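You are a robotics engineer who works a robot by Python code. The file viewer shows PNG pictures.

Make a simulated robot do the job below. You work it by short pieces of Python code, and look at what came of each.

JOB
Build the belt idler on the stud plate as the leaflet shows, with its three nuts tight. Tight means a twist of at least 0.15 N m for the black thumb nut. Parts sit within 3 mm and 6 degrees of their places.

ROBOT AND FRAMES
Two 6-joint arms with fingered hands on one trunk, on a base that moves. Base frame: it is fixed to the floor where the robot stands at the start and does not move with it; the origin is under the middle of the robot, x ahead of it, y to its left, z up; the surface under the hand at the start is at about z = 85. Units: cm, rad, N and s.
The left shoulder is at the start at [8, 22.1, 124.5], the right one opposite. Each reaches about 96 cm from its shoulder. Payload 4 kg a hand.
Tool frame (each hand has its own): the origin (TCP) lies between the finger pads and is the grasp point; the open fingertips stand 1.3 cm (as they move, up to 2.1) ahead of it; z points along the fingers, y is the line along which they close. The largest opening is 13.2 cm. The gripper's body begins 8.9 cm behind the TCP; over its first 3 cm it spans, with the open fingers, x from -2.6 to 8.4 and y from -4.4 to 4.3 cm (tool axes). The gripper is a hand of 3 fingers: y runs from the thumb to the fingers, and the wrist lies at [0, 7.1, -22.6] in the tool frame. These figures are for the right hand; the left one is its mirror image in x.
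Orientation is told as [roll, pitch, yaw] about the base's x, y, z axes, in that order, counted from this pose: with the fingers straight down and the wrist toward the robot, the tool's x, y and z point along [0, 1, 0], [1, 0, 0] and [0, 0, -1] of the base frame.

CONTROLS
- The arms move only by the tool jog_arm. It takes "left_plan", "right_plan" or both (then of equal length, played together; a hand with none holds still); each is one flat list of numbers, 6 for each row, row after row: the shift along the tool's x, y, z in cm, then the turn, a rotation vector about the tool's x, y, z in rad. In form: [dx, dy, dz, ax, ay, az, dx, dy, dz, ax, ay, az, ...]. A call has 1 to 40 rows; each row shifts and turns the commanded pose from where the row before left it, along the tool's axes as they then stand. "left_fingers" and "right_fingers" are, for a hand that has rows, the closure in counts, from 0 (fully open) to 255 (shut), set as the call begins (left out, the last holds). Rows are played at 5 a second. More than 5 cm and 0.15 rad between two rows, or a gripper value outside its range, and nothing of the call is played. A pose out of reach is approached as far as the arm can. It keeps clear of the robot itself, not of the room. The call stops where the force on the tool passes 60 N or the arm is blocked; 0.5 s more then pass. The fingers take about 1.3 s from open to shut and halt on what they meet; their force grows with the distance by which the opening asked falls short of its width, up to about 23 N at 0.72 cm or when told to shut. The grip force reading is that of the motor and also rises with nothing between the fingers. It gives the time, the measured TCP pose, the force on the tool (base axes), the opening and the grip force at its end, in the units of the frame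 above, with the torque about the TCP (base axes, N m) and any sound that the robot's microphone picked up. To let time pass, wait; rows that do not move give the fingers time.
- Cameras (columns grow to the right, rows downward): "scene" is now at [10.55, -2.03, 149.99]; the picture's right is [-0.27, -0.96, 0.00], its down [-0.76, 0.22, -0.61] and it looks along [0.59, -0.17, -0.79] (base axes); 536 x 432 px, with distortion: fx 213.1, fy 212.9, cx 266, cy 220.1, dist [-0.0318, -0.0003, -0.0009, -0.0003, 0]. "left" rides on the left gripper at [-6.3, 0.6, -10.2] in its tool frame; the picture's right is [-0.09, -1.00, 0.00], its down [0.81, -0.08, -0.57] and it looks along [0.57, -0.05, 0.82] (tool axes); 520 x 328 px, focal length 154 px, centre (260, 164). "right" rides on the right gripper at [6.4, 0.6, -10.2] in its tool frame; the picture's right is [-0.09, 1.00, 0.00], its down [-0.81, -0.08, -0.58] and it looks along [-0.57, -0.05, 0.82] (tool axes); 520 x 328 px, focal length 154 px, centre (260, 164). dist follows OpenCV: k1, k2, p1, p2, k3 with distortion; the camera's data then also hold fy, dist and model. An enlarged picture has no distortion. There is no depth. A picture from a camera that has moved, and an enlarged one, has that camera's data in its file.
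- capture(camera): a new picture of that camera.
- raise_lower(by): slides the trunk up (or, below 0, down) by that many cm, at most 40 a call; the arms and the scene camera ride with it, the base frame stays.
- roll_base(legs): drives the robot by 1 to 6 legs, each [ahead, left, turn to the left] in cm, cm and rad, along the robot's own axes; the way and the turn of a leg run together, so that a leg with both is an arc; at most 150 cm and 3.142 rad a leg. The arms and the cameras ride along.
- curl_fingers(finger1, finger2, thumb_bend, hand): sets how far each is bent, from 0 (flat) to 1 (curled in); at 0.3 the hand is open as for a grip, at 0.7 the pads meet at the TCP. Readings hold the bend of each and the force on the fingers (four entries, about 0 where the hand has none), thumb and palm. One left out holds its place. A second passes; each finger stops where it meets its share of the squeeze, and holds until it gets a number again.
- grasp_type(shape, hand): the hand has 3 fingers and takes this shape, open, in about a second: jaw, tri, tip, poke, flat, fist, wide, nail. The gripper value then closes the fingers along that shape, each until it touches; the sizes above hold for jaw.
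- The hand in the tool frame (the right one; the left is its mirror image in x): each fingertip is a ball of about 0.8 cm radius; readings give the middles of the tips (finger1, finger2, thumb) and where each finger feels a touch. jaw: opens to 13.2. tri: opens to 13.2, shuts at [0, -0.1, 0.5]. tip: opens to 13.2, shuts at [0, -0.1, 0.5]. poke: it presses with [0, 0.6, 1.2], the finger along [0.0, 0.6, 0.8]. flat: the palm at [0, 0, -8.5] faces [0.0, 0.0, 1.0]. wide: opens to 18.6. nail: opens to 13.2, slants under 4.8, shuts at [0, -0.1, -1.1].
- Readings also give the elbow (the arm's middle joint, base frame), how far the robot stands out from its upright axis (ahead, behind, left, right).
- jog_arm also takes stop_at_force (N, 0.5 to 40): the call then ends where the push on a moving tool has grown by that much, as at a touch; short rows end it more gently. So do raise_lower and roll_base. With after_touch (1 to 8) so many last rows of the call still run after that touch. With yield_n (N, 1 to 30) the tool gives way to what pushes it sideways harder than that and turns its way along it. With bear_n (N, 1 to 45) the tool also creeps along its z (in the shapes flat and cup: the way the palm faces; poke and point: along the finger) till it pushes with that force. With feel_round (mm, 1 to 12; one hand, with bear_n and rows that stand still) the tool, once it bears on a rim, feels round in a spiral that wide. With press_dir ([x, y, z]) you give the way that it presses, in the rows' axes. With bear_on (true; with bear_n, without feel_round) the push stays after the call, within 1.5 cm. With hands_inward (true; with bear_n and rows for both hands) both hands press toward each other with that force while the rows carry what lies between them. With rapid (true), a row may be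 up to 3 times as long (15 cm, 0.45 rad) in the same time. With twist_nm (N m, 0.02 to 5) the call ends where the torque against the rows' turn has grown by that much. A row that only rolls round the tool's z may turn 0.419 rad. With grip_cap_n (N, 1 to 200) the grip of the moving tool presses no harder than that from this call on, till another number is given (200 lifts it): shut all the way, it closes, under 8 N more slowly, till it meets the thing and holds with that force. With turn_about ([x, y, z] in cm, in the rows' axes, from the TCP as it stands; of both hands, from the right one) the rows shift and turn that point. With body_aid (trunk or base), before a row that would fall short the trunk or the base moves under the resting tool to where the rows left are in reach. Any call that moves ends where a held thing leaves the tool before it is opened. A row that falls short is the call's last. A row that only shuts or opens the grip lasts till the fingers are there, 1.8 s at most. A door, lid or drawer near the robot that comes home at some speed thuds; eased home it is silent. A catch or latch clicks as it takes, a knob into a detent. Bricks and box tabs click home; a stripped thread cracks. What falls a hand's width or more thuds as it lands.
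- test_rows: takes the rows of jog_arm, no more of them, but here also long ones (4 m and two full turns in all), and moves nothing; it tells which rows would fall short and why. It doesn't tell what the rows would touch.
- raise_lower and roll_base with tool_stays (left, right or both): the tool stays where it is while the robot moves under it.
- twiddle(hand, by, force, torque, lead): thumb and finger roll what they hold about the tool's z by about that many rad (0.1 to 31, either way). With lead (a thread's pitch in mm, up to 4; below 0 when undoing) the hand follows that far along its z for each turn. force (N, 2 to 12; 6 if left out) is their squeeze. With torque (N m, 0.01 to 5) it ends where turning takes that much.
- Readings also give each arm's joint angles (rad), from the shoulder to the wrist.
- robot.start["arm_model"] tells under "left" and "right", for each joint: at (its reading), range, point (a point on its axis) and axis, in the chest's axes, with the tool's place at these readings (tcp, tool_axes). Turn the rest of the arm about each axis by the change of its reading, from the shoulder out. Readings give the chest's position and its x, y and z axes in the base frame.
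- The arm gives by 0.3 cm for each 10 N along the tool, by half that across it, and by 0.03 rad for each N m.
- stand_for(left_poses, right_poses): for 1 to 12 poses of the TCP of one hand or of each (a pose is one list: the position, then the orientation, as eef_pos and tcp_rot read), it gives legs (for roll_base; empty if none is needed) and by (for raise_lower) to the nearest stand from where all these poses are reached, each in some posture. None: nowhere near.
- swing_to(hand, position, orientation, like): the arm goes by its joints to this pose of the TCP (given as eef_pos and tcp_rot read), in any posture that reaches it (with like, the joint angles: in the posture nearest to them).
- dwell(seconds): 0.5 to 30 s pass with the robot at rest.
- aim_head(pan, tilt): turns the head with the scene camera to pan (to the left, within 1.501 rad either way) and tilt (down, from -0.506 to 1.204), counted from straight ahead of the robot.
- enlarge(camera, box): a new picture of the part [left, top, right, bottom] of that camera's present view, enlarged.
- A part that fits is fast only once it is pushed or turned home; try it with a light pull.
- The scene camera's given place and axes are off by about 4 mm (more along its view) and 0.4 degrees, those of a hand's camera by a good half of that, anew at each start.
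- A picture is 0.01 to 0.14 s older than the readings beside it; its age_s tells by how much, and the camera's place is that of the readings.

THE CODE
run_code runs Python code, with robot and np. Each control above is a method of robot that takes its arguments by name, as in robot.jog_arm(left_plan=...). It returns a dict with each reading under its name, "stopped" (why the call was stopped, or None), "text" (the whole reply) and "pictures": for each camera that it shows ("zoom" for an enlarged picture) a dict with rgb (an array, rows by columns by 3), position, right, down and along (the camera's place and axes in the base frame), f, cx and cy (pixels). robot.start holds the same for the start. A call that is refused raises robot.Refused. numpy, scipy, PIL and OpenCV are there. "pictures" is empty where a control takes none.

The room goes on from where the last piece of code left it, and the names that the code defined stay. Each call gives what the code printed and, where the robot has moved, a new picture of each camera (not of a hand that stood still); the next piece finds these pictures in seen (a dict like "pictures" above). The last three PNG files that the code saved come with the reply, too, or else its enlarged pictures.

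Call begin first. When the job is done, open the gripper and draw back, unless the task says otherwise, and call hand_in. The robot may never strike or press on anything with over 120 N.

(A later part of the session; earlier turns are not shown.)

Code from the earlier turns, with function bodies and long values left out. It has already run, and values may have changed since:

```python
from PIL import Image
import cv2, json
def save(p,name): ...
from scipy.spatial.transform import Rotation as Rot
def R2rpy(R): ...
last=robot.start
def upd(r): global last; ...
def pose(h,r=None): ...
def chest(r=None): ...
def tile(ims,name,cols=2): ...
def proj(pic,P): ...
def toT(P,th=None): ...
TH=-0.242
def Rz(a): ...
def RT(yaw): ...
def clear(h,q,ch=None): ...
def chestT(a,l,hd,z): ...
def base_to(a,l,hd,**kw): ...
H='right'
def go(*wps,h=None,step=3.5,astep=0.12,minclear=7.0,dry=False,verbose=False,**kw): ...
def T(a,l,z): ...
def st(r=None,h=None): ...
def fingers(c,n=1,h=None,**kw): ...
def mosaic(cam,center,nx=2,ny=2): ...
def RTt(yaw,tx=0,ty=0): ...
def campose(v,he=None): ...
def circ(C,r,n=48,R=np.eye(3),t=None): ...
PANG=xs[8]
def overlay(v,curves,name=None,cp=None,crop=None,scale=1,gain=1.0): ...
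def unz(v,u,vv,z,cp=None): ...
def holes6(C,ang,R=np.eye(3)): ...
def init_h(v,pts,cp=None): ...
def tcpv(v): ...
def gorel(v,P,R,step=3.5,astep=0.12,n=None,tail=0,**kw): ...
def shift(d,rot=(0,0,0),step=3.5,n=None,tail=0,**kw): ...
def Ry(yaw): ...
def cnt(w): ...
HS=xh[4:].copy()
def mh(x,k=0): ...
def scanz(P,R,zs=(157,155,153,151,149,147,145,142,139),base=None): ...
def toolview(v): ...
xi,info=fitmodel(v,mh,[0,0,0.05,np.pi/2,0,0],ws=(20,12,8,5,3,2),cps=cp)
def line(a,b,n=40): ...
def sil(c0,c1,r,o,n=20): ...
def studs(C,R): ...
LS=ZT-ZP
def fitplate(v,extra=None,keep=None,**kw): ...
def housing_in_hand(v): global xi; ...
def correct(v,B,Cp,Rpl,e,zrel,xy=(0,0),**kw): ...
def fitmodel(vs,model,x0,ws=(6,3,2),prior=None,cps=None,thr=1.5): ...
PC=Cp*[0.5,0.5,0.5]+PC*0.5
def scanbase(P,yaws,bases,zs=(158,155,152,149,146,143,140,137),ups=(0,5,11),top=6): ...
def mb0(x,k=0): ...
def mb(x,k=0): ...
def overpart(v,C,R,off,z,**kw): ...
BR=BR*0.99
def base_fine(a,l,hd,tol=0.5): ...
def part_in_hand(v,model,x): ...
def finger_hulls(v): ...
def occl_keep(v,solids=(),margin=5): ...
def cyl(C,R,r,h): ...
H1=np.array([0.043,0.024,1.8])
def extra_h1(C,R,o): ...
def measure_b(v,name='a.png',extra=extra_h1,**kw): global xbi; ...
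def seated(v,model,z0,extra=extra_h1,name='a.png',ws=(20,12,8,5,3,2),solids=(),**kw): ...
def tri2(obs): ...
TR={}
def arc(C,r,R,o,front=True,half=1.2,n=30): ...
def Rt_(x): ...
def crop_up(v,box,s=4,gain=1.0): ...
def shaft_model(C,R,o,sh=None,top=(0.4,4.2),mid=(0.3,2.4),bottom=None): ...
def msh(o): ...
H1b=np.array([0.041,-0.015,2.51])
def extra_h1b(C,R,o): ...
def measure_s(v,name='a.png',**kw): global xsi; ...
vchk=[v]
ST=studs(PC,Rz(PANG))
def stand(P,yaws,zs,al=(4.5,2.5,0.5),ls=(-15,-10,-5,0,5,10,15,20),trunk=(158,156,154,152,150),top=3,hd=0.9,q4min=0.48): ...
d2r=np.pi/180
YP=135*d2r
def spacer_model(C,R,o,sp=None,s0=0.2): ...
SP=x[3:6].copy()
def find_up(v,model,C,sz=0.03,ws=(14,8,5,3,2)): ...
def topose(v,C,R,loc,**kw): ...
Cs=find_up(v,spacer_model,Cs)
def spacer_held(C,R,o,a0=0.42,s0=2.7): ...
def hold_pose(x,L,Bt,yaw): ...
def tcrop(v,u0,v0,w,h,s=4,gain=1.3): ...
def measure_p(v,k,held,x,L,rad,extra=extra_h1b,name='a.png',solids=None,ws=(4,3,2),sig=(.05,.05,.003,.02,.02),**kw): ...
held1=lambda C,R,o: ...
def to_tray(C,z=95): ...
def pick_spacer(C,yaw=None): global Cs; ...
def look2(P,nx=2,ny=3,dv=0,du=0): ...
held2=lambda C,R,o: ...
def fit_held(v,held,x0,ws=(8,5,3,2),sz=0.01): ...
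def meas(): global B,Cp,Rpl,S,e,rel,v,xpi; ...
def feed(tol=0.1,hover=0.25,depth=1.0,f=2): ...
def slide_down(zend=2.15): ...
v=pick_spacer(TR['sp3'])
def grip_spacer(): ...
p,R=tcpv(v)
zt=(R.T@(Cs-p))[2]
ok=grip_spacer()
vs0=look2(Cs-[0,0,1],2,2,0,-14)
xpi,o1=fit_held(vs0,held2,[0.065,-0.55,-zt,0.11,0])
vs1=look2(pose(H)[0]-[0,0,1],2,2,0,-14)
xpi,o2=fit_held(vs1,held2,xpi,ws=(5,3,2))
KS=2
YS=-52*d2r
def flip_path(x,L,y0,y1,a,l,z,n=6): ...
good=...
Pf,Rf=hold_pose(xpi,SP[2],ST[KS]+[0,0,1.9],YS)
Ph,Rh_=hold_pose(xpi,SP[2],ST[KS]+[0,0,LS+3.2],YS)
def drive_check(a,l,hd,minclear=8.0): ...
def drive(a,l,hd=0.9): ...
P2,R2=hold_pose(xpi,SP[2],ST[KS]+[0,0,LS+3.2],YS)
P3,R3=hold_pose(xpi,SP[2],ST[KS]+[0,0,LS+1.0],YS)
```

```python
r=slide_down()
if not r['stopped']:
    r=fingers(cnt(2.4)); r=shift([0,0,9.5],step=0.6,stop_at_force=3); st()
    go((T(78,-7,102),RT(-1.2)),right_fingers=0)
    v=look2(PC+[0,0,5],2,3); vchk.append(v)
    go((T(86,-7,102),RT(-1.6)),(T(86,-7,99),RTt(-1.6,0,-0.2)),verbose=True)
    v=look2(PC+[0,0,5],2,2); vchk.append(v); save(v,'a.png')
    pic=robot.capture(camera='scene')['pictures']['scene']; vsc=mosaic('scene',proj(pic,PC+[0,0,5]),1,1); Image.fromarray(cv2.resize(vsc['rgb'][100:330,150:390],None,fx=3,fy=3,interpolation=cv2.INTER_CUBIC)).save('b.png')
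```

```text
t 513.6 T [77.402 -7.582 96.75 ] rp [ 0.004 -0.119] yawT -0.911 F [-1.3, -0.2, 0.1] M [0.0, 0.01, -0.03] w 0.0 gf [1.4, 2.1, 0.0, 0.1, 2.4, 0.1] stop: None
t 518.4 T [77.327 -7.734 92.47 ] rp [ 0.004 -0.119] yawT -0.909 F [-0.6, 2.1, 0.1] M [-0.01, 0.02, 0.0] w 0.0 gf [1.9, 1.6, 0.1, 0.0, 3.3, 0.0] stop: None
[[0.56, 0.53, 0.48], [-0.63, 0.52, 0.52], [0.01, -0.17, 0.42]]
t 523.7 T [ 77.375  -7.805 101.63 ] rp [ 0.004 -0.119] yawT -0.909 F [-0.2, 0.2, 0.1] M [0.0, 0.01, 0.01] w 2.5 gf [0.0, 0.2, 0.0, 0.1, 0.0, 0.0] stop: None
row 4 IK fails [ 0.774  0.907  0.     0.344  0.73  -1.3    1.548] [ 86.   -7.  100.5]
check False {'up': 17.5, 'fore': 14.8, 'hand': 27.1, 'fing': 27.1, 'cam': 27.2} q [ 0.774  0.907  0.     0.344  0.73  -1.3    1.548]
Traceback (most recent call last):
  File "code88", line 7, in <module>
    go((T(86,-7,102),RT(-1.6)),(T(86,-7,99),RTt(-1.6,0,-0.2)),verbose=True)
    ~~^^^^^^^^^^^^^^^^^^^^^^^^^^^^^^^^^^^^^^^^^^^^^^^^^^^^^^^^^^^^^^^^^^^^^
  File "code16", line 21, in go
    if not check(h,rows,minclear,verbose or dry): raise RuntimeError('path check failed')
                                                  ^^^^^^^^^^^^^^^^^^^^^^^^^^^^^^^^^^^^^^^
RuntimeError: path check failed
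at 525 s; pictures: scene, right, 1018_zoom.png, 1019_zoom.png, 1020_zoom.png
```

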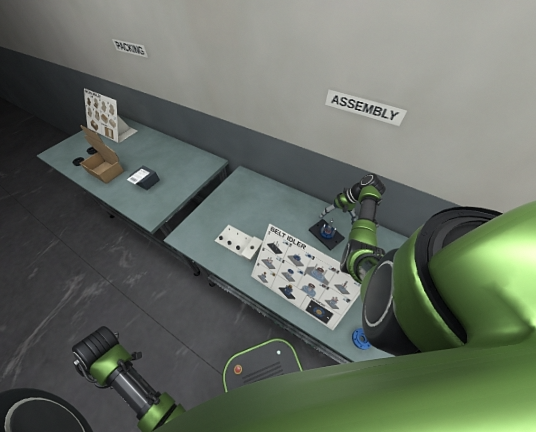

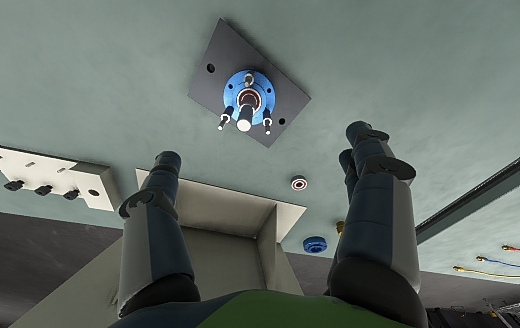

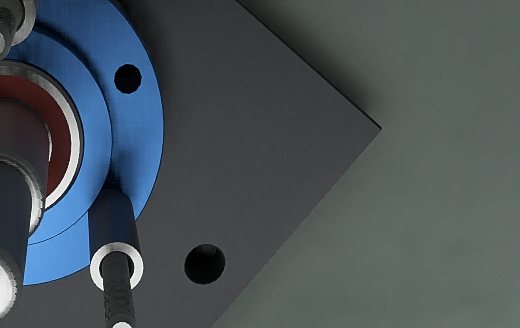

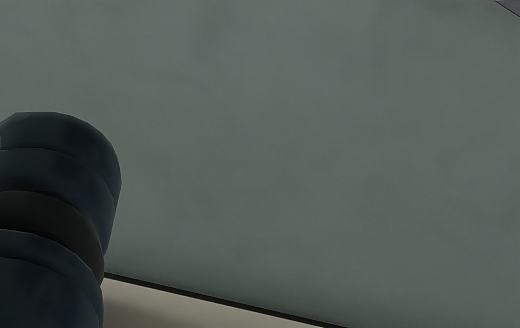

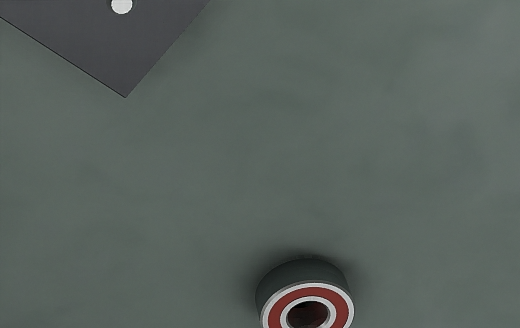

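```python
go((T(76,-21,102),RT(-1.57)),(T(75,-21,96),RT(-1.57)),verbose=True)
v=look2(PC+[0,0,5],2,3); vchk.append(v)
def plate_cp(v,extra=extra_h1,solids=(),**kw):
    """camera pose in the plate's own frame"""
    Cp,Rpl,mod,x,info=fitplate(v,keep=occl_keep(v,list(solids)),extra=extra,**kw); o,Rc=campose(v)
    return Rpl.T@(o-Cp),Rpl.T@Rc
vv=vchk[-3:]; cps=[plate_cp(a,solids=[cyl(PC+[0,0,11.6],np.eye(3),1.0,9)],shafts=(6.2,7.2)) for a in vv]
S0=studs(np.zeros(3),np.eye(3)); I3=np.eye(3)
def mall(x,k):
    o=cps[k][0]; out=shaft_model(x[:3],Rt_(x[3:5]),o,mid=(0.3,4.0))+[(circ(x[5:8],r_,60),True) for r_ in BR[:2]]
    for j in range(3):
        if k>0 or j<2: out+=[(circ(x[8+3*j:11+3*j],SP[0],40),True)]+sil(x[8+3*j:11+3*j]-[0,0,.2],x[8+3*j:11+3*j]-[0,0,3.5],SP[0],o)
    return out
x0=np.r_[0.05,0,11.5,0,0,H1b,(S0+[0,0,5.76]).ravel()]
xa,info=fitmodel(vv,mall,x0,ws=(10,6,4,2),cps=cps); print(info,'shaft',xa[:5],'bearing',xa[5:8],'spacers',xa[8:].reshape(3,3)-S0)
tile([overlay(a,mall(xa,k),cp=cps[k],crop=40,gain=1.3,scale=1.5) for k,a in enumerate(vv)],'a.png',3)
```

```text
check True {'up': 16.2, 'fore': 8.2, 'hand': 22.8, 'fing': 23.3, 'cam': 22.9} q [ 1.017  0.348  0.     1.183  0.693 -1.612  1.458]
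{'med': 0.32, 'inl': 0.85, 'n': 1294} shaft [ 0.05   0.034 11.483 -0.003  0.004] bearing [0.05  0.017 2.602] spacers [[-0.017  0.031  5.776]
 [-0.009 -0.037  5.79 ]
 [ 0.008  0.032  5.777]]
at 528 s; pictures: scene, right
```

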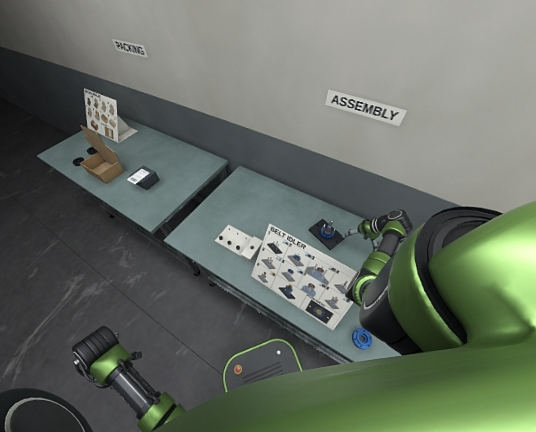

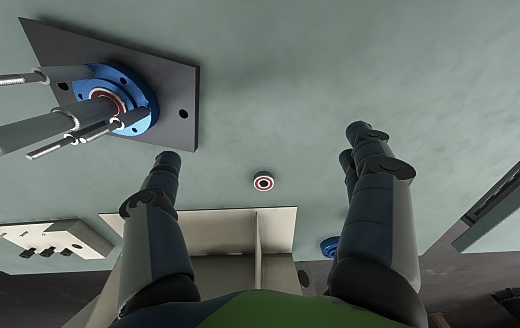

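```python
Image.fromarray(overlay(vv[2],[circ(xa[5:8],r_,60) for r_ in BR[:2]]+[circ(H1+[0,0,HS[2]],HS[4],60),circ(H1+[0,0,HS[2]],HS[3],60),circ(H1,HS[1],90)],cp=cps[2],crop=60,scale=2,gain=1.4)).save('a.png')
vb=look2(T(63.4,-20.6,86.3),1,1); c0=unz(vb,260,164,86.3)
xb,info=fitmodel(vb,mb,c0,ws=(25,14,8,5,3,2),prior=(c0,np.array([1,1,0.01]))); print(toT(xb),info); B2=xb.copy()
overlay(vb,mb(xb),'b.png')
print('h1'); scanbase(T(39.4,-37.3,86.8),[-1.0,-1.57,-2.1],[(a,l,0.9) for a in (2,-10,-20) for l in (-40,-50)],ups=(0,5,14),zs=(158,155))
```

```text
[ 63.55  -20.251  86.29 ] {'med': 0.01, 'inl': 1.0, 'n': 281}
h1
(10.9, (2, -40, 0.9), -1.57, 158, array([ 0.693, -0.531,  0.   ,  1.78 ,  0.741, -1.195,  1.514]))
(10.9, (2, -40, 0.9), -2.1, 158, array([ 0.557, -0.607,  0.   ,  1.814,  0.65 , -0.75 ,  2.062]))
(10.9, (2, -50, 0.9), -1.57, 158, array([ 0.186, -0.418,  0.   ,  1.716,  0.66 , -0.913,  1.974]))
(10.9, (2, -50, 0.9), -2.1, 158, array([ 0.017, -0.463,  0.   ,  1.743,  0.181, -0.598,  2.869]))
(10.9, (-10, -40, 0.9), -1.57, 158, array([ 0.783, -0.236,  0.   ,  1.581,  0.717, -1.325,  1.513]))
(10.9, (-10, -40, 0.9), -2.1, 158, array([ 0.726, -0.322,  0.   ,  1.65 ,  0.649, -0.943,  1.987]))
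at 528 s; pictures: scene, a.png, b.png
```

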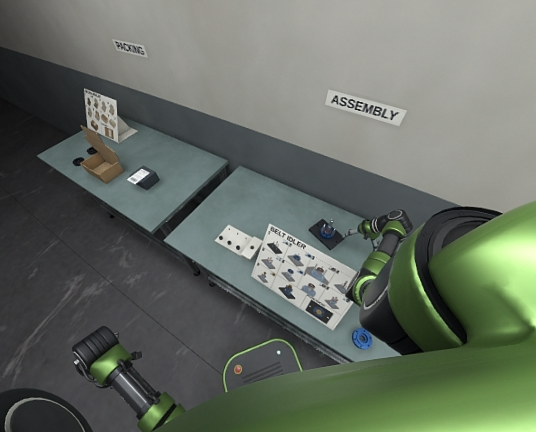

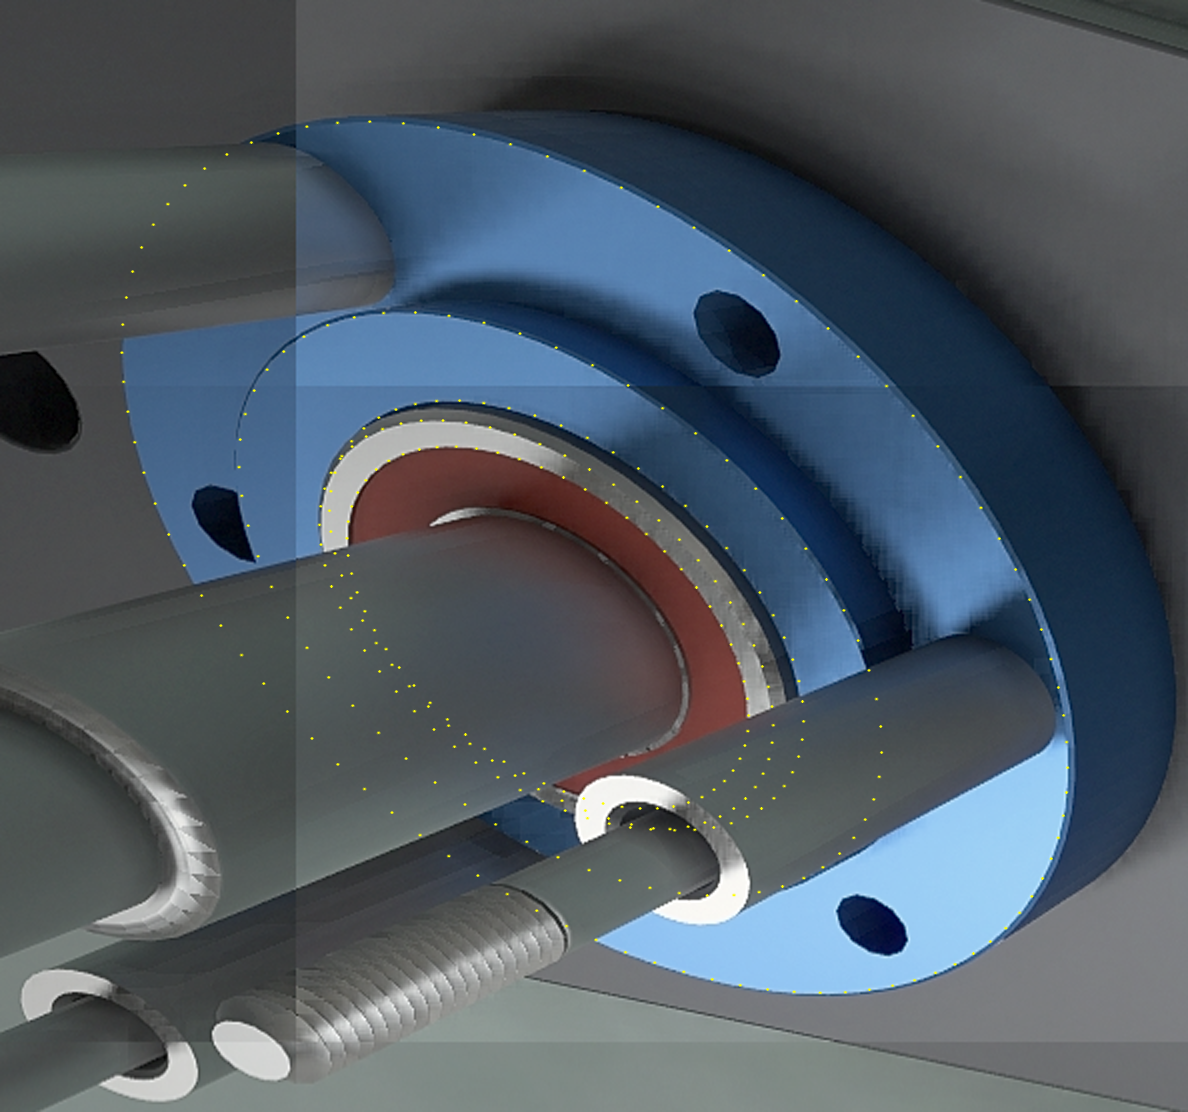

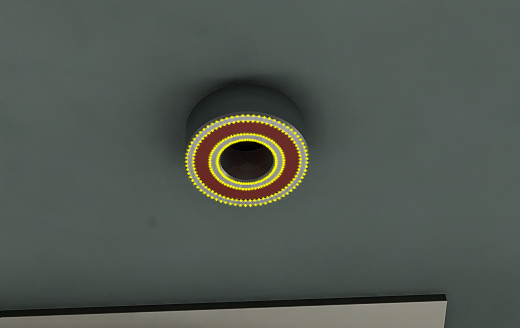

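```python
H1b=np.array([0.05,0.017,2.6]); SHT=np.array([0.05,0.034,11.48])
go((T(76,-21,103),RT(-1.7)),right_fingers=cnt(10.0))
drive_check(-8,-42,0.9); base_to(-8,-42,0.9)
go((T(55,-46,101),RT(-1.7)),(T(41,-41,98),RT(-1.7)),(T(39.4,-37.6,95),RT(-1.7)),verbose=True); st()
vh=look2(T(39.4,-37.3,86.8),2,2); save(vh,'a.png')
```

```text
drive clearance {'up': 16.7, 'fore': 10.5, 'hand': 20.6, 'fing': 20.5, 'cam': 20.9}
base [ -8.413 -42.031] 0.896 None
check True {'up': 37.4, 'fore': 23.6, 'hand': 13.9, 'fing': 11.9, 'cam': 12.5} q [ 0.684 -0.333  0.     1.918  0.666 -1.364  1.847]
t 535.7 T [ 39.41  -37.395  95.01 ] rp [0.001 0.004] yawT -1.703 F [0.3, -0.2, 0.0] M [-0.01, 0.01, 0.0] w 10.03 gf [0.0, 0.0, 0.0, 0.0, 0.0, 0.1] stop: None
at 536 s; pictures: scene, right, left, a.png
```

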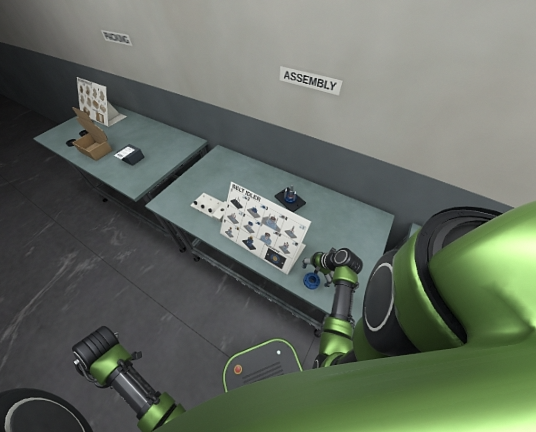

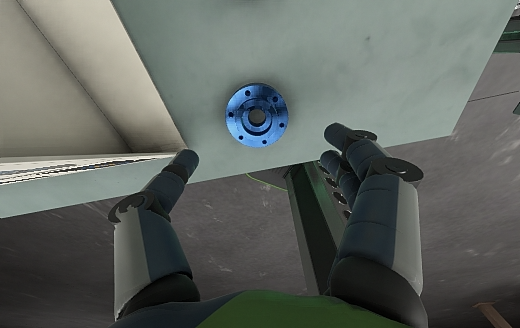

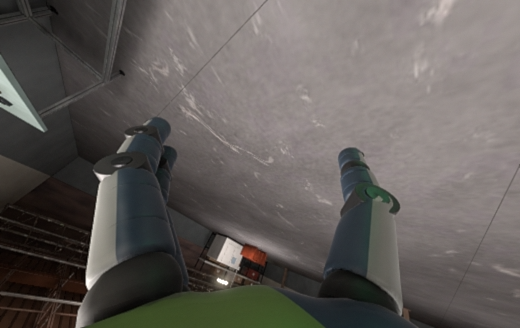

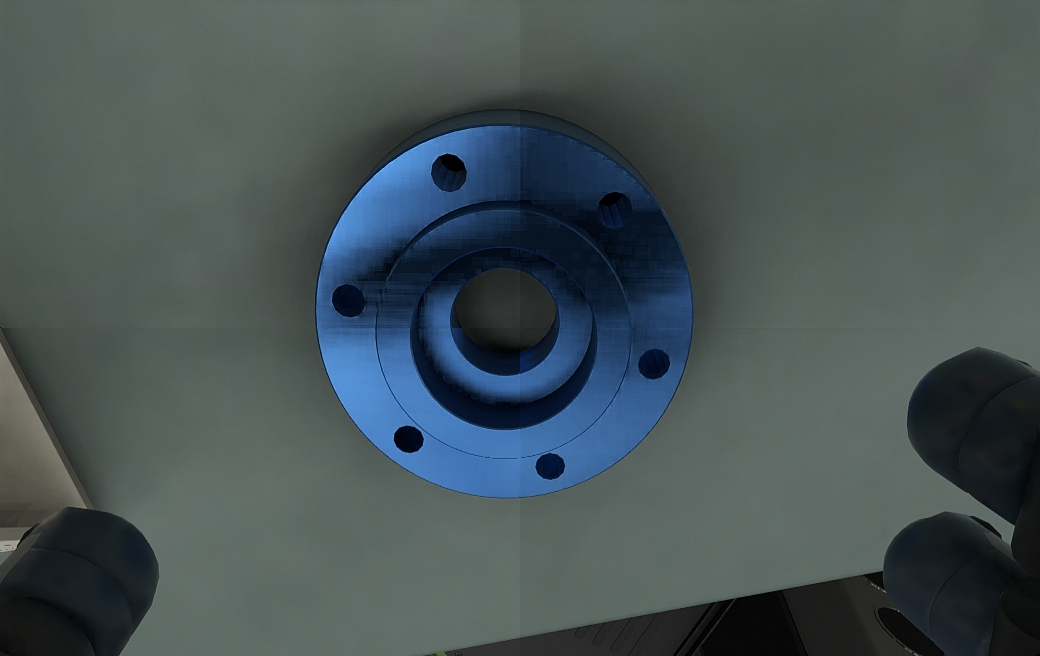

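```python
x0,c=init_h(vh,[(449,172),(615,209),(654,364),(550,466),(408,439),(348,300)]); print(x0,c)
xh2,info=fitmodel(vh,mh,np.r_[x0,0,0],ws=(5,3,2)); print(toT(xh2),xh2[3:],info)
cur=R2rpy(pose(H)[1])[2]; yaw=xh2[3]+np.round((cur-xh2[3])/(np.pi/3))*np.pi/3; print(np.degrees(yaw-TH))
gorel(vh,[xh2[0],xh2[1],89.3],Ry(yaw),step=1.5); st()
v=look2(xh2[:3],2,2); x2,info=fitmodel(v,mh,xh2,ws=(20,12,8,5,3,2)); print(toT(x2),x2[3:],info)
yaw=x2[3]+np.round((cur-x2[3])/(np.pi/3))*np.pi/3
overpart(v,x2[:3],Ry(yaw),(0.08,0.03),x2[2]-0.12,step=0.3,stop_at_force=3); st()
v=look2(xh2[:3],2,2); x3,info=fitmodel(v,mh,x2,ws=(20,12,8,5,3,2)); p,R=tcpv(v); print(R.T@(x3[:3]-p),info)
overlay(v,mh(x3),'a.png')
```

```text
[ 29.444 -45.428  87.013  -0.154] 0.3637153923316601
[ 39.451 -37.035  86.966] [-0.153 -0.001  0.001] {'med': 0.25, 'inl': 0.91, 'n': 491}
-114.88308317577405
t 537.5 T [ 39.706 -37.219  89.19 ] rp [0.001 0.001] yawT -2.005 F [-0.3, 0.1, 0.9] M [0.06, 0.01, 0.01] w 10.03 gf [0.1, 0.0, 0.1, 0.0, 0.1, 0.1] stop: None
[ 39.583 -36.969  86.891] [-0.152  0.002 -0.   ] {'med': 0.26, 'inl': 0.92, 'n': 473}
t 540.3 T [ 39.448 -37.005  86.82 ] rp [ 0.001 -0.001] yawT -2.005 F [-0.5, 0.0, -0.4] M [0.0, 0.0, 0.01] w 10.03 gf [0.1, 0.1, 0.0, 0.0, 0.0, 0.0] stop: None
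[ 0.088 -0.123 -0.073] {'med': 0.29, 'inl': 0.86, 'n': 477}
at 541 s; pictures: scene, right, a.png
```

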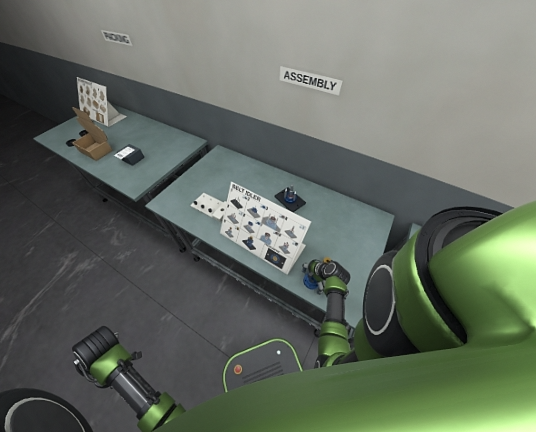

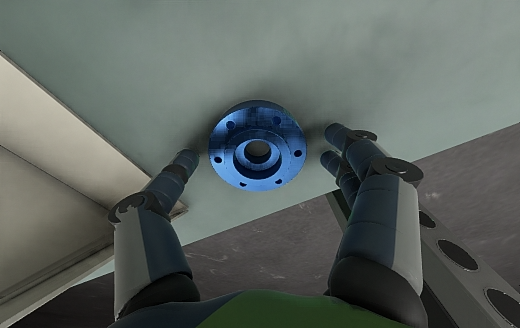

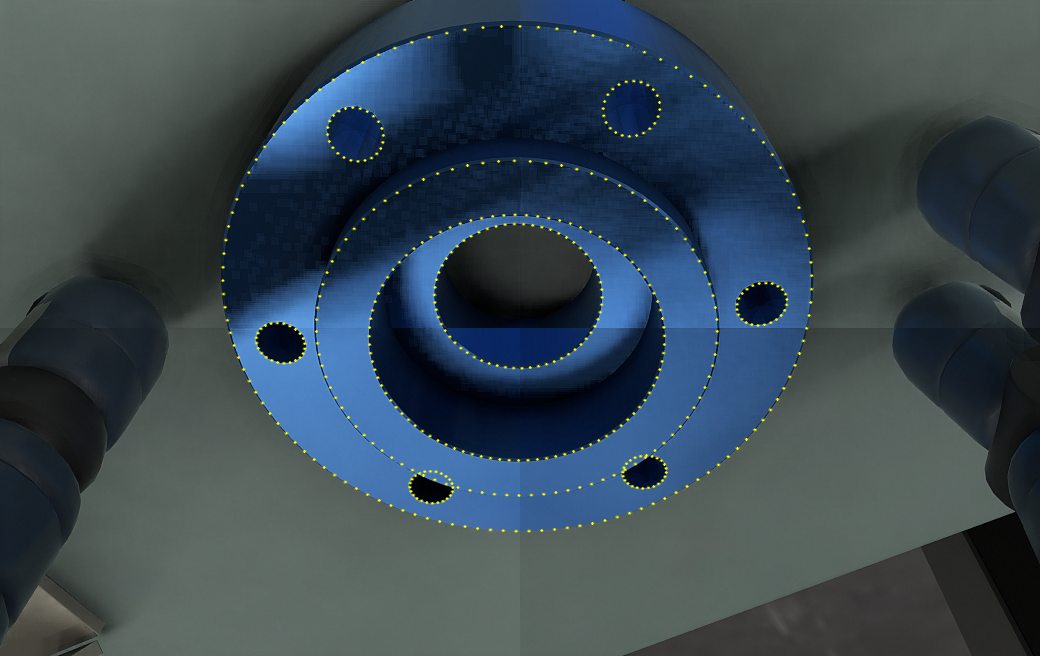

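```python
r=upd(robot.jog_arm(right_plan=[0,-0.1,0,0,0,0]))
r=fingers(255,grip_cap_n=15); r=upd(robot.dwell(seconds=0.7)); st(); print(r.get('right_touch'))
r=shift([0,0,3],step=0.6); st()
go((T(41,-42,98),None),(T(55,-48,101),Ry(PANG)),(T(69,-44,103.5),Ry(PANG)),step=2.5,verbose=True)
drive(1.1,-5.3)
go(([PC[0],PC[1],103],Ry(PANG)),([PC[0],PC[1],100.8],Ry(PANG)),step=1.5,verbose=True); st()
FT=1.8
def measure_h(v,name='a.png',extra=None,**kw):
    C,Rh,info=housing_in_hand(v)
    Cp,Rpl,mod,x,info2=fitplate(v,keep=occl_keep(v,[cyl(C,Rh,3.8,FT)]),extra=extra,**kw)
    Rr=Rpl.T@Rh; k=np.round(np.arctan2(Rr[1,0],Rr[0,0])/(np.pi/3)); Rh=Rh@Rz(-k*np.pi/3)
    B=C-FT*Rh[:,2]; rel=Rpl.T@(B-Cp); e=Rot.from_matrix(Rpl.T@Rh).as_euler('xyz')
    print('hand',xi,info,'plate',x,info2); print('housing bottom in plate frame',rel,'tilt/turn',e)
    if name: overlay(v,mod+[circ(h,HS[0],24,Rh) for h in holes6(C,0,Rh)],name)
    return B,Rh,Cp,Rpl,rel,e
xi=np.array([0.1,0.0,0.07,np.pi/2,0,0])
v=look2(pose(H)[0],2,3,-22); xi,info=fitmodel(v,mh,xi,ws=(20,12,8),cps=toolview(v)); B,Rh,Cp,Rpl,rel,e=measure_h(v,extra=extra_h1b,shafts=(6.2,7.2))
```

```text
t 544.0 T [ 39.438 -37.007  86.77 ] rp [ 0.001 -0.001] yawT -2.005 F [0.4, -0.5, -0.1] M [-0.05, 0.02, -0.03] w 6.81 gf [8.2, 7.5, 0.0, 0.0, 15.4, 0.0] stop: None
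[[1.03, 3.71, 0.5], [-1.05, 3.6, 0.42], [0.02, -3.78, 0.42]]
t 545.4 T [ 39.426 -37.041  89.78 ] rp [0.001 0.001] yawT -2.005 F [-0.5, -0.2, -1.6] M [0.03, 0.04, -0.04] w 6.81 gf [8.3, 7.5, 0.1, 0.0, 15.6, 0.1] stop: None
check True {'up': 34.1, 'fore': 23.6, 'hand': 13.5, 'fing': 12.3, 'cam': 13.9} q [ 0.908  0.425  0.     1.284  0.655 -1.466  1.918]
drive clearance {'up': 17.3, 'fore': 11.6, 'hand': 21.3, 'fing': 21.2, 'cam': 21.7}
base [ 0.545 -6.046] 0.89 None
base [ 1.373 -4.852] 0.904 None
check True {'up': 17.2, 'fore': 10.4, 'hand': 25.1, 'fing': 25.6, 'cam': 25.6} q [ 0.884  0.405  0.     1.237  0.654 -1.395  1.9  ]
t 555.9 T [ 78.87   -5.015 100.93 ] rp [-0.001 -0.001] yawT -1.917 F [-0.4, -0.1, -1.5] M [0.0, -0.02, -0.01] w 6.8 gf [8.2, 7.6, 0.1, 0.0, 15.2, 0.0] stop: None
hand [ 0.17  -0.082  0.108  1.577  0.004 -0.008] {'med': 0.27, 'inl': 0.89, 'n': 471} plate [ 0.025 -0.031  0.082 -0.     0.    -0.001] {'med': 0.26, 'inl': 0.88, 'n': 282}
housing bottom in plate frame [-0.072  0.278 12.402] tilt/turn [0.009 0.003 0.007]
at 556 s; pictures: scene, right, left, a.png
```

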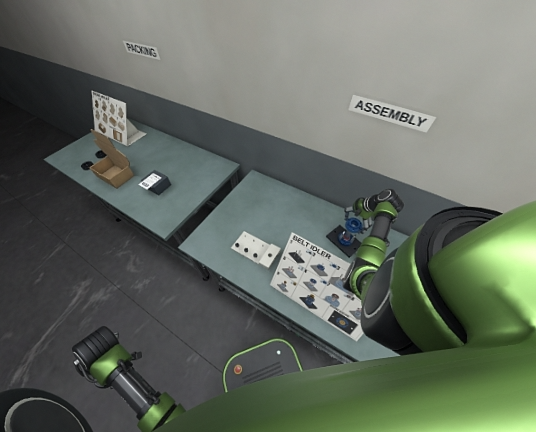

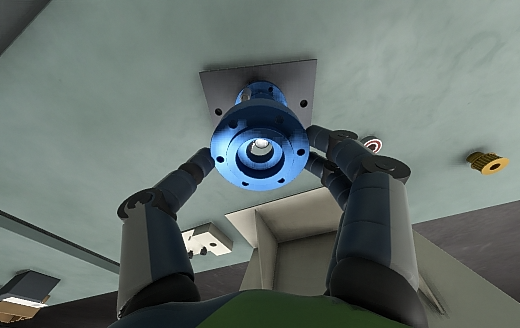

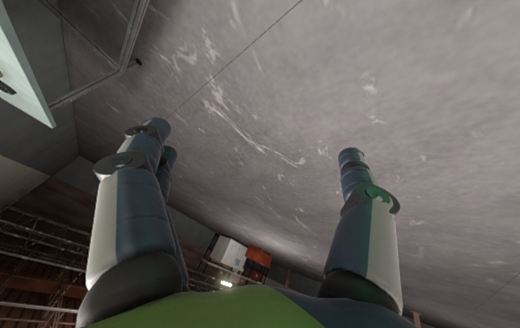

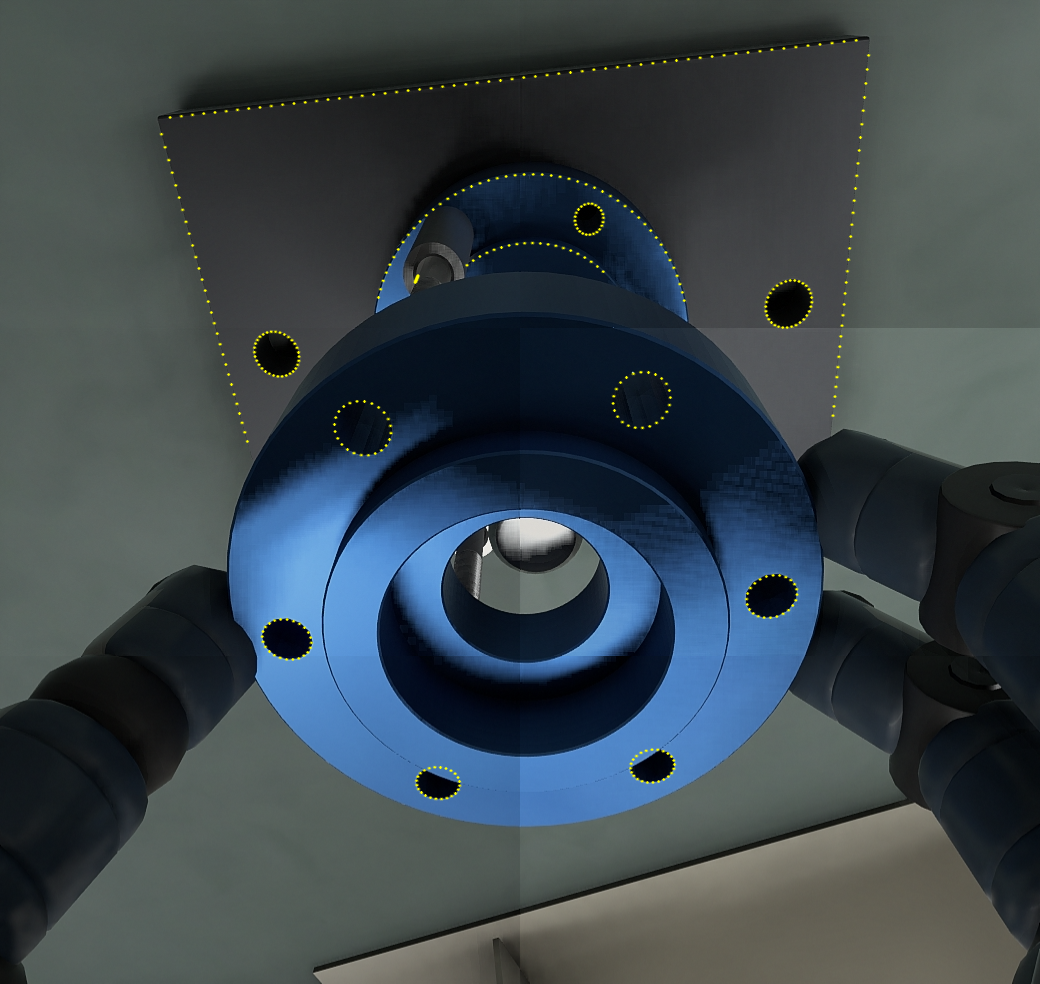

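```python
def mH():
    global v,B,Rh,Cp,Rpl,rel,e
    v=look2(pose(H)[0],2,3,-22); B,Rh,Cp,Rpl,rel,e=measure_h(v,extra=extra_h1b,shafts=(6.2,7.2))
TG=np.array([0.03,0.015])
r=correct(v,B,Cp,Rpl,e*0.7,11.8,xy=TG,step=0.2,stop_at_force=3); mH()
r=correct(v,B,Cp,Rpl,e*0.5,LS+0.3,xy=TG,step=0.15,stop_at_force=3); st(); mH()
for k in range(3):
    if np.hypot(*(rel[:2]-TG))<0.07 and abs(e[2])<0.009: break
    r=correct(v,B,Cp,Rpl,e*[0.3,0.3,0.6],LS+0.2,xy=TG+(rel[:2]-TG)*0.2,n=3,tail=1); mH()
if np.hypot(*(rel[:2]-TG))<0.09:
    r=correct(v,B,Cp,Rpl,e*0,LS-1.0,xy=TG+(rel[:2]-TG)*0.3,step=0.08,stop_at_force=4); st(); mH()
```

```text
hand [ 0.171 -0.082  0.109  1.577  0.005 -0.008] {'med': 0.27, 'inl': 0.89, 'n': 470} plate [ 0.041  0.005  0.093 -0.     0.001 -0.001] {'med': 0.26, 'inl': 0.87, 'n': 292}
housing bottom in plate frame [-0.056  0.037 11.781] tilt/turn [0.004 0.001 0.001]
t 562.7 T [78.596 -4.99  97.86 ] rp [-0.005 -0.002] yawT -1.921 F [-0.2, 0.8, -1.8] M [-0.03, 0.03, 0.01] w 6.8 gf [8.2, 7.5, 0.0, 0.0, 15.3, 0.0] stop: None
hand [ 0.171 -0.082  0.108  1.577  0.005 -0.008] {'med': 0.26, 'inl': 0.87, 'n': 465} plate [-0.03  -0.039 -0.009  0.    -0.    -0.004] {'med': 0.49, 'inl': 0.77, 'n': 257}
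housing bottom in plate frame [-0.117 -0.049  9.355] tilt/turn [0.004 0.    0.005]
hand [ 0.172 -0.082  0.108  1.577  0.005 -0.008] {'med': 0.28, 'inl': 0.89, 'n': 463} plate [ 0.024  0.023  0.     0.    -0.    -0.004] {'med': 0.56, 'inl': 0.73, 'n': 256}
housing bottom in plate frame [ 0.044 -0.028  9.287] tilt/turn [0.003 0.001 0.005]
t 568.4 T [78.586 -5.116 96.6  ] rp [-0.005 -0.002] yawT -1.921 F [0.0, 1.0, -0.8] M [0.02, 0.0, 0.02] w 6.78 gf [8.0, 7.7, 0.0, 0.1, 16.4, 0.0] stop: None
hand [ 0.168 -0.054  0.102  1.58   0.005 -0.   ] {'med': 0.3, 'inl': 0.89, 'n': 468} plate [-0.047 -0.033 -0.004 -0.     0.    -0.004] {'med': 0.52, 'inl': 0.72, 'n': 236}
housing bottom in plate frame [0.063 0.016 8.043] tilt/turn [-0.006  0.001  0.009]
at 569 s; pictures: scene, right, a.png
```

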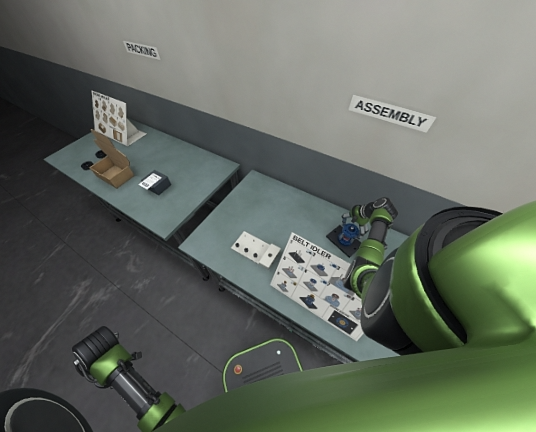

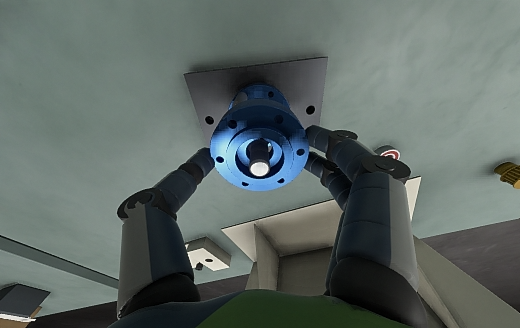

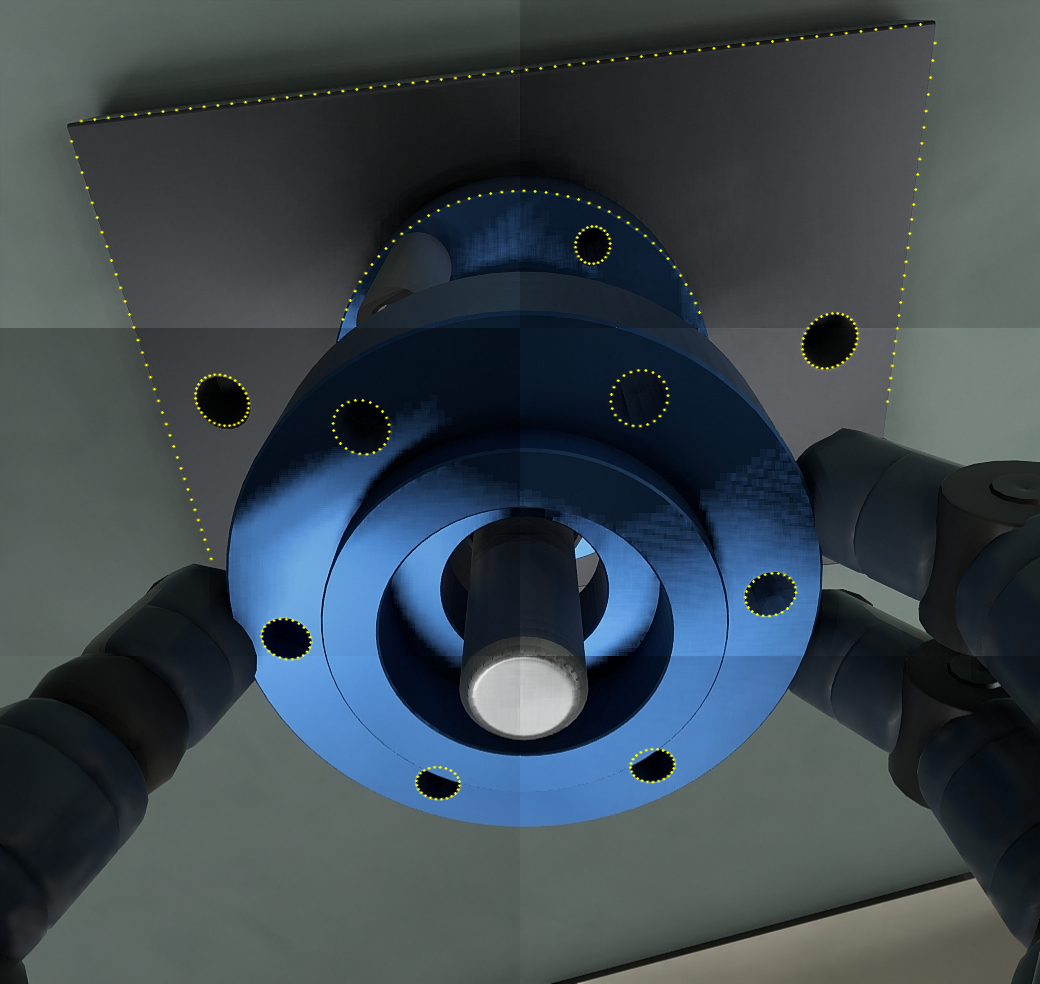

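```python
r=shift([0,0,-2.7],step=0.12,stop_at_force=5); st(); mH(); st()
```

```text
STOPPED stopped in row 23 (right hand): the force on the tool changed by as much as was asked; the commanded pose now lies on the row's line, as far along as the tool got
t 574.0 T [78.564 -5.07  94.27 ] rp [-0.007 -0.005] yawT -1.924 F [-1.5, 0.6, 2.0] M [0.05, -0.05, -0.04] w 6.76 gf [8.2, 8.1, 0.1, 0.0, 15.4, 0.0] stop: stopped in row 23 (right hand): the force on the tool changed by as much as was asked; the commanded pose now lies on the row's line, as far along as the tool got
hand [ 0.176 -0.068  0.158  1.581 -0.    -0.009] {'med': 0.3, 'inl': 0.86, 'n': 409} plate [-0.008 -0.029  0.122  0.    -0.    -0.003] {'med': 0.58, 'inl': 0.69, 'n': 232}
housing bottom in plate frame [0.043 0.018 5.906] tilt/turn [ 0.002 -0.002  0.008]
t 574.5 T [78.557 -5.082 94.28 ] rp [-0.007 -0.003] yawT -1.924 F [-1.6, 1.6, 1.7] M [0.05, -0.09, -0.05] w 6.76 gf [8.2, 8.0, 0.0, 0.0, 15.5, 0.0] stop: None
at 575 s; pictures: scene, right, a.png
```

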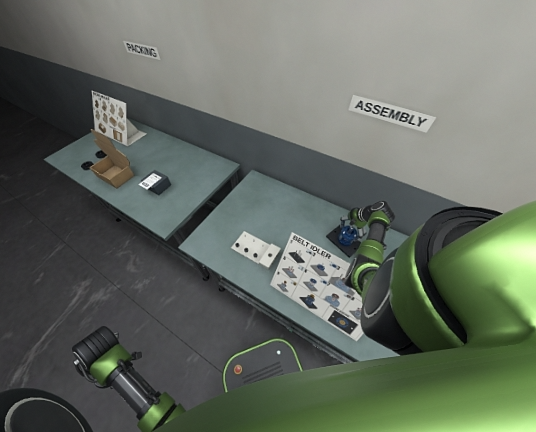

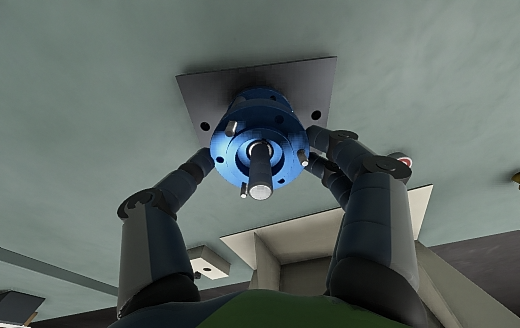

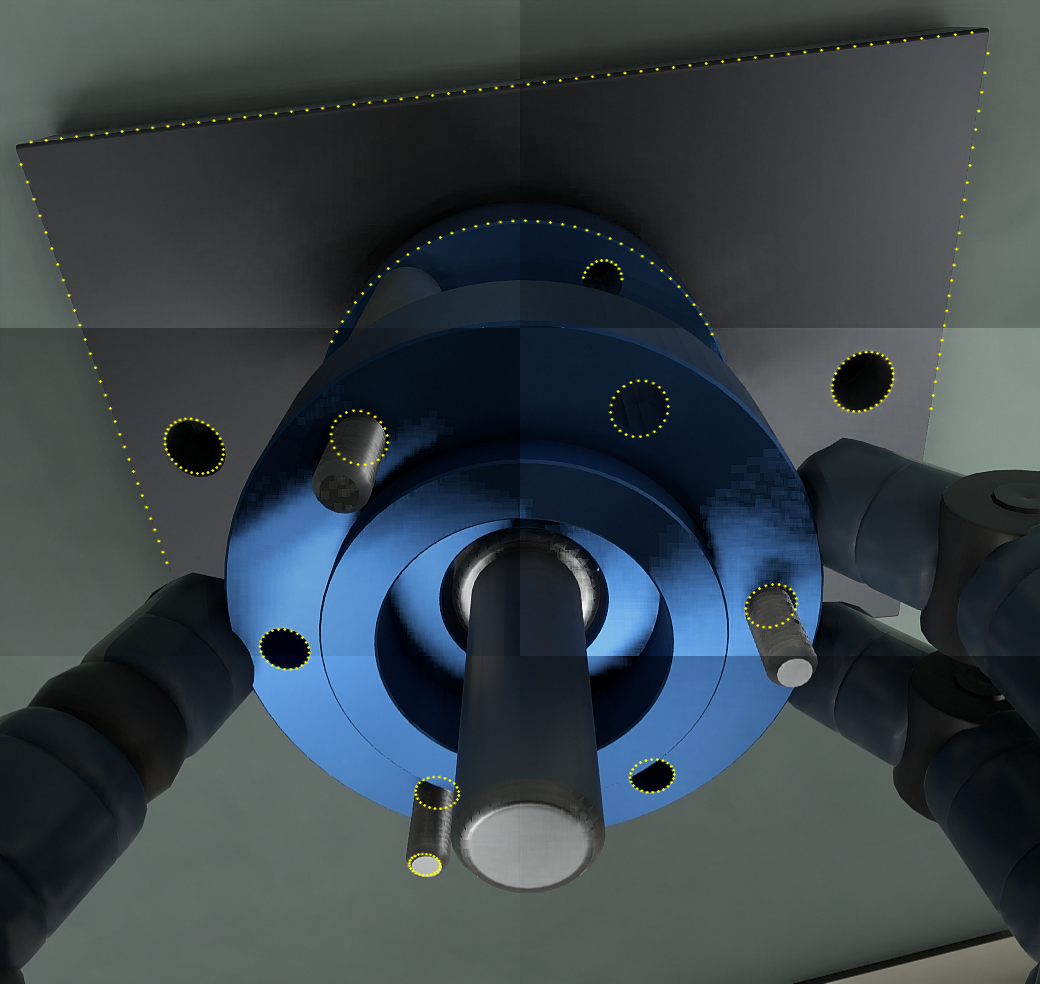

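```python
r=fingers(cnt(10.5)); r=shift([0,0,7],step=1.0,stop_at_force=6); st()
v=look2(PC+[0,0,5],2,3)
top_solid=lambda:[cyl(PC+[0,0,7.7],np.eye(3),3.85,1.9),cyl(PC+[0,0,11.5],np.eye(3),0.85,4)]
cp=plate_cp(v,solids=top_solid(),shafts=None)
H2,info=fitmodel(v,mh,[0.04,0.02,7.6,0.005,0,0],ws=(10,5,3,2),cps=cp); print(H2,info)
overlay(v,mh(H2)+[circ(s+[0,0,LS],0.205,24) for s in S0],'a.png',cp=cp)
scanbase(B2*[1,1,0]+[0,0,86.45],[-0.6,-0.75,-0.9,-1.05],[(a,l,0.9) for a in (3,0) for l in (-52,-56,-60)],zs=(158,156,154,152,150,148,146,144,142),ups=(0,4,8,12))
```

```text
t 579.3 T [ 78.457  -5.22  101.19 ] rp [-0.007 -0.005] yawT -1.923 F [0.8, 0.2, 0.6] M [-0.01, 0.04, -0.04] w 10.29 gf [0.0, 0.1, 0.0, 0.0, 0.0, 0.1] stop: None
[ 0.011  0.02   7.668  0.006 -0.     0.   ] {'med': 0.24, 'inl': 0.97, 'n': 463}
(10.5, (3, -60, 0.9), -0.6, 144, array([ 0.124,  0.802,  0.   ,  0.529,  0.683, -1.512,  1.27 ]))
(10.5, (3, -60, 0.9), -0.75, 146, array([ 0.127,  0.78 ,  0.   ,  0.51 ,  0.711, -1.388,  1.354]))
(10.5, (3, -60, 0.9), -0.9, 146, array([ 0.126,  0.706,  0.   ,  0.648,  0.716, -1.341,  1.509]))
(10.5, (3, -60, 0.9), -1.05, 148, array([ 0.123,  0.687,  0.   ,  0.621,  0.727, -1.208,  1.594]))
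(10.4, (3, -56, 0.9), -0.75, 150, array([ 0.176,  0.704,  0.   ,  0.526,  0.71 , -1.373,  1.278]))
(10.4, (0, -60, 0.9), -0.75, 142, array([ 0.16 ,  0.837,  0.   ,  0.523,  0.7  , -1.463,  1.375]))
at 580 s; pictures: scene, right, a.png
```

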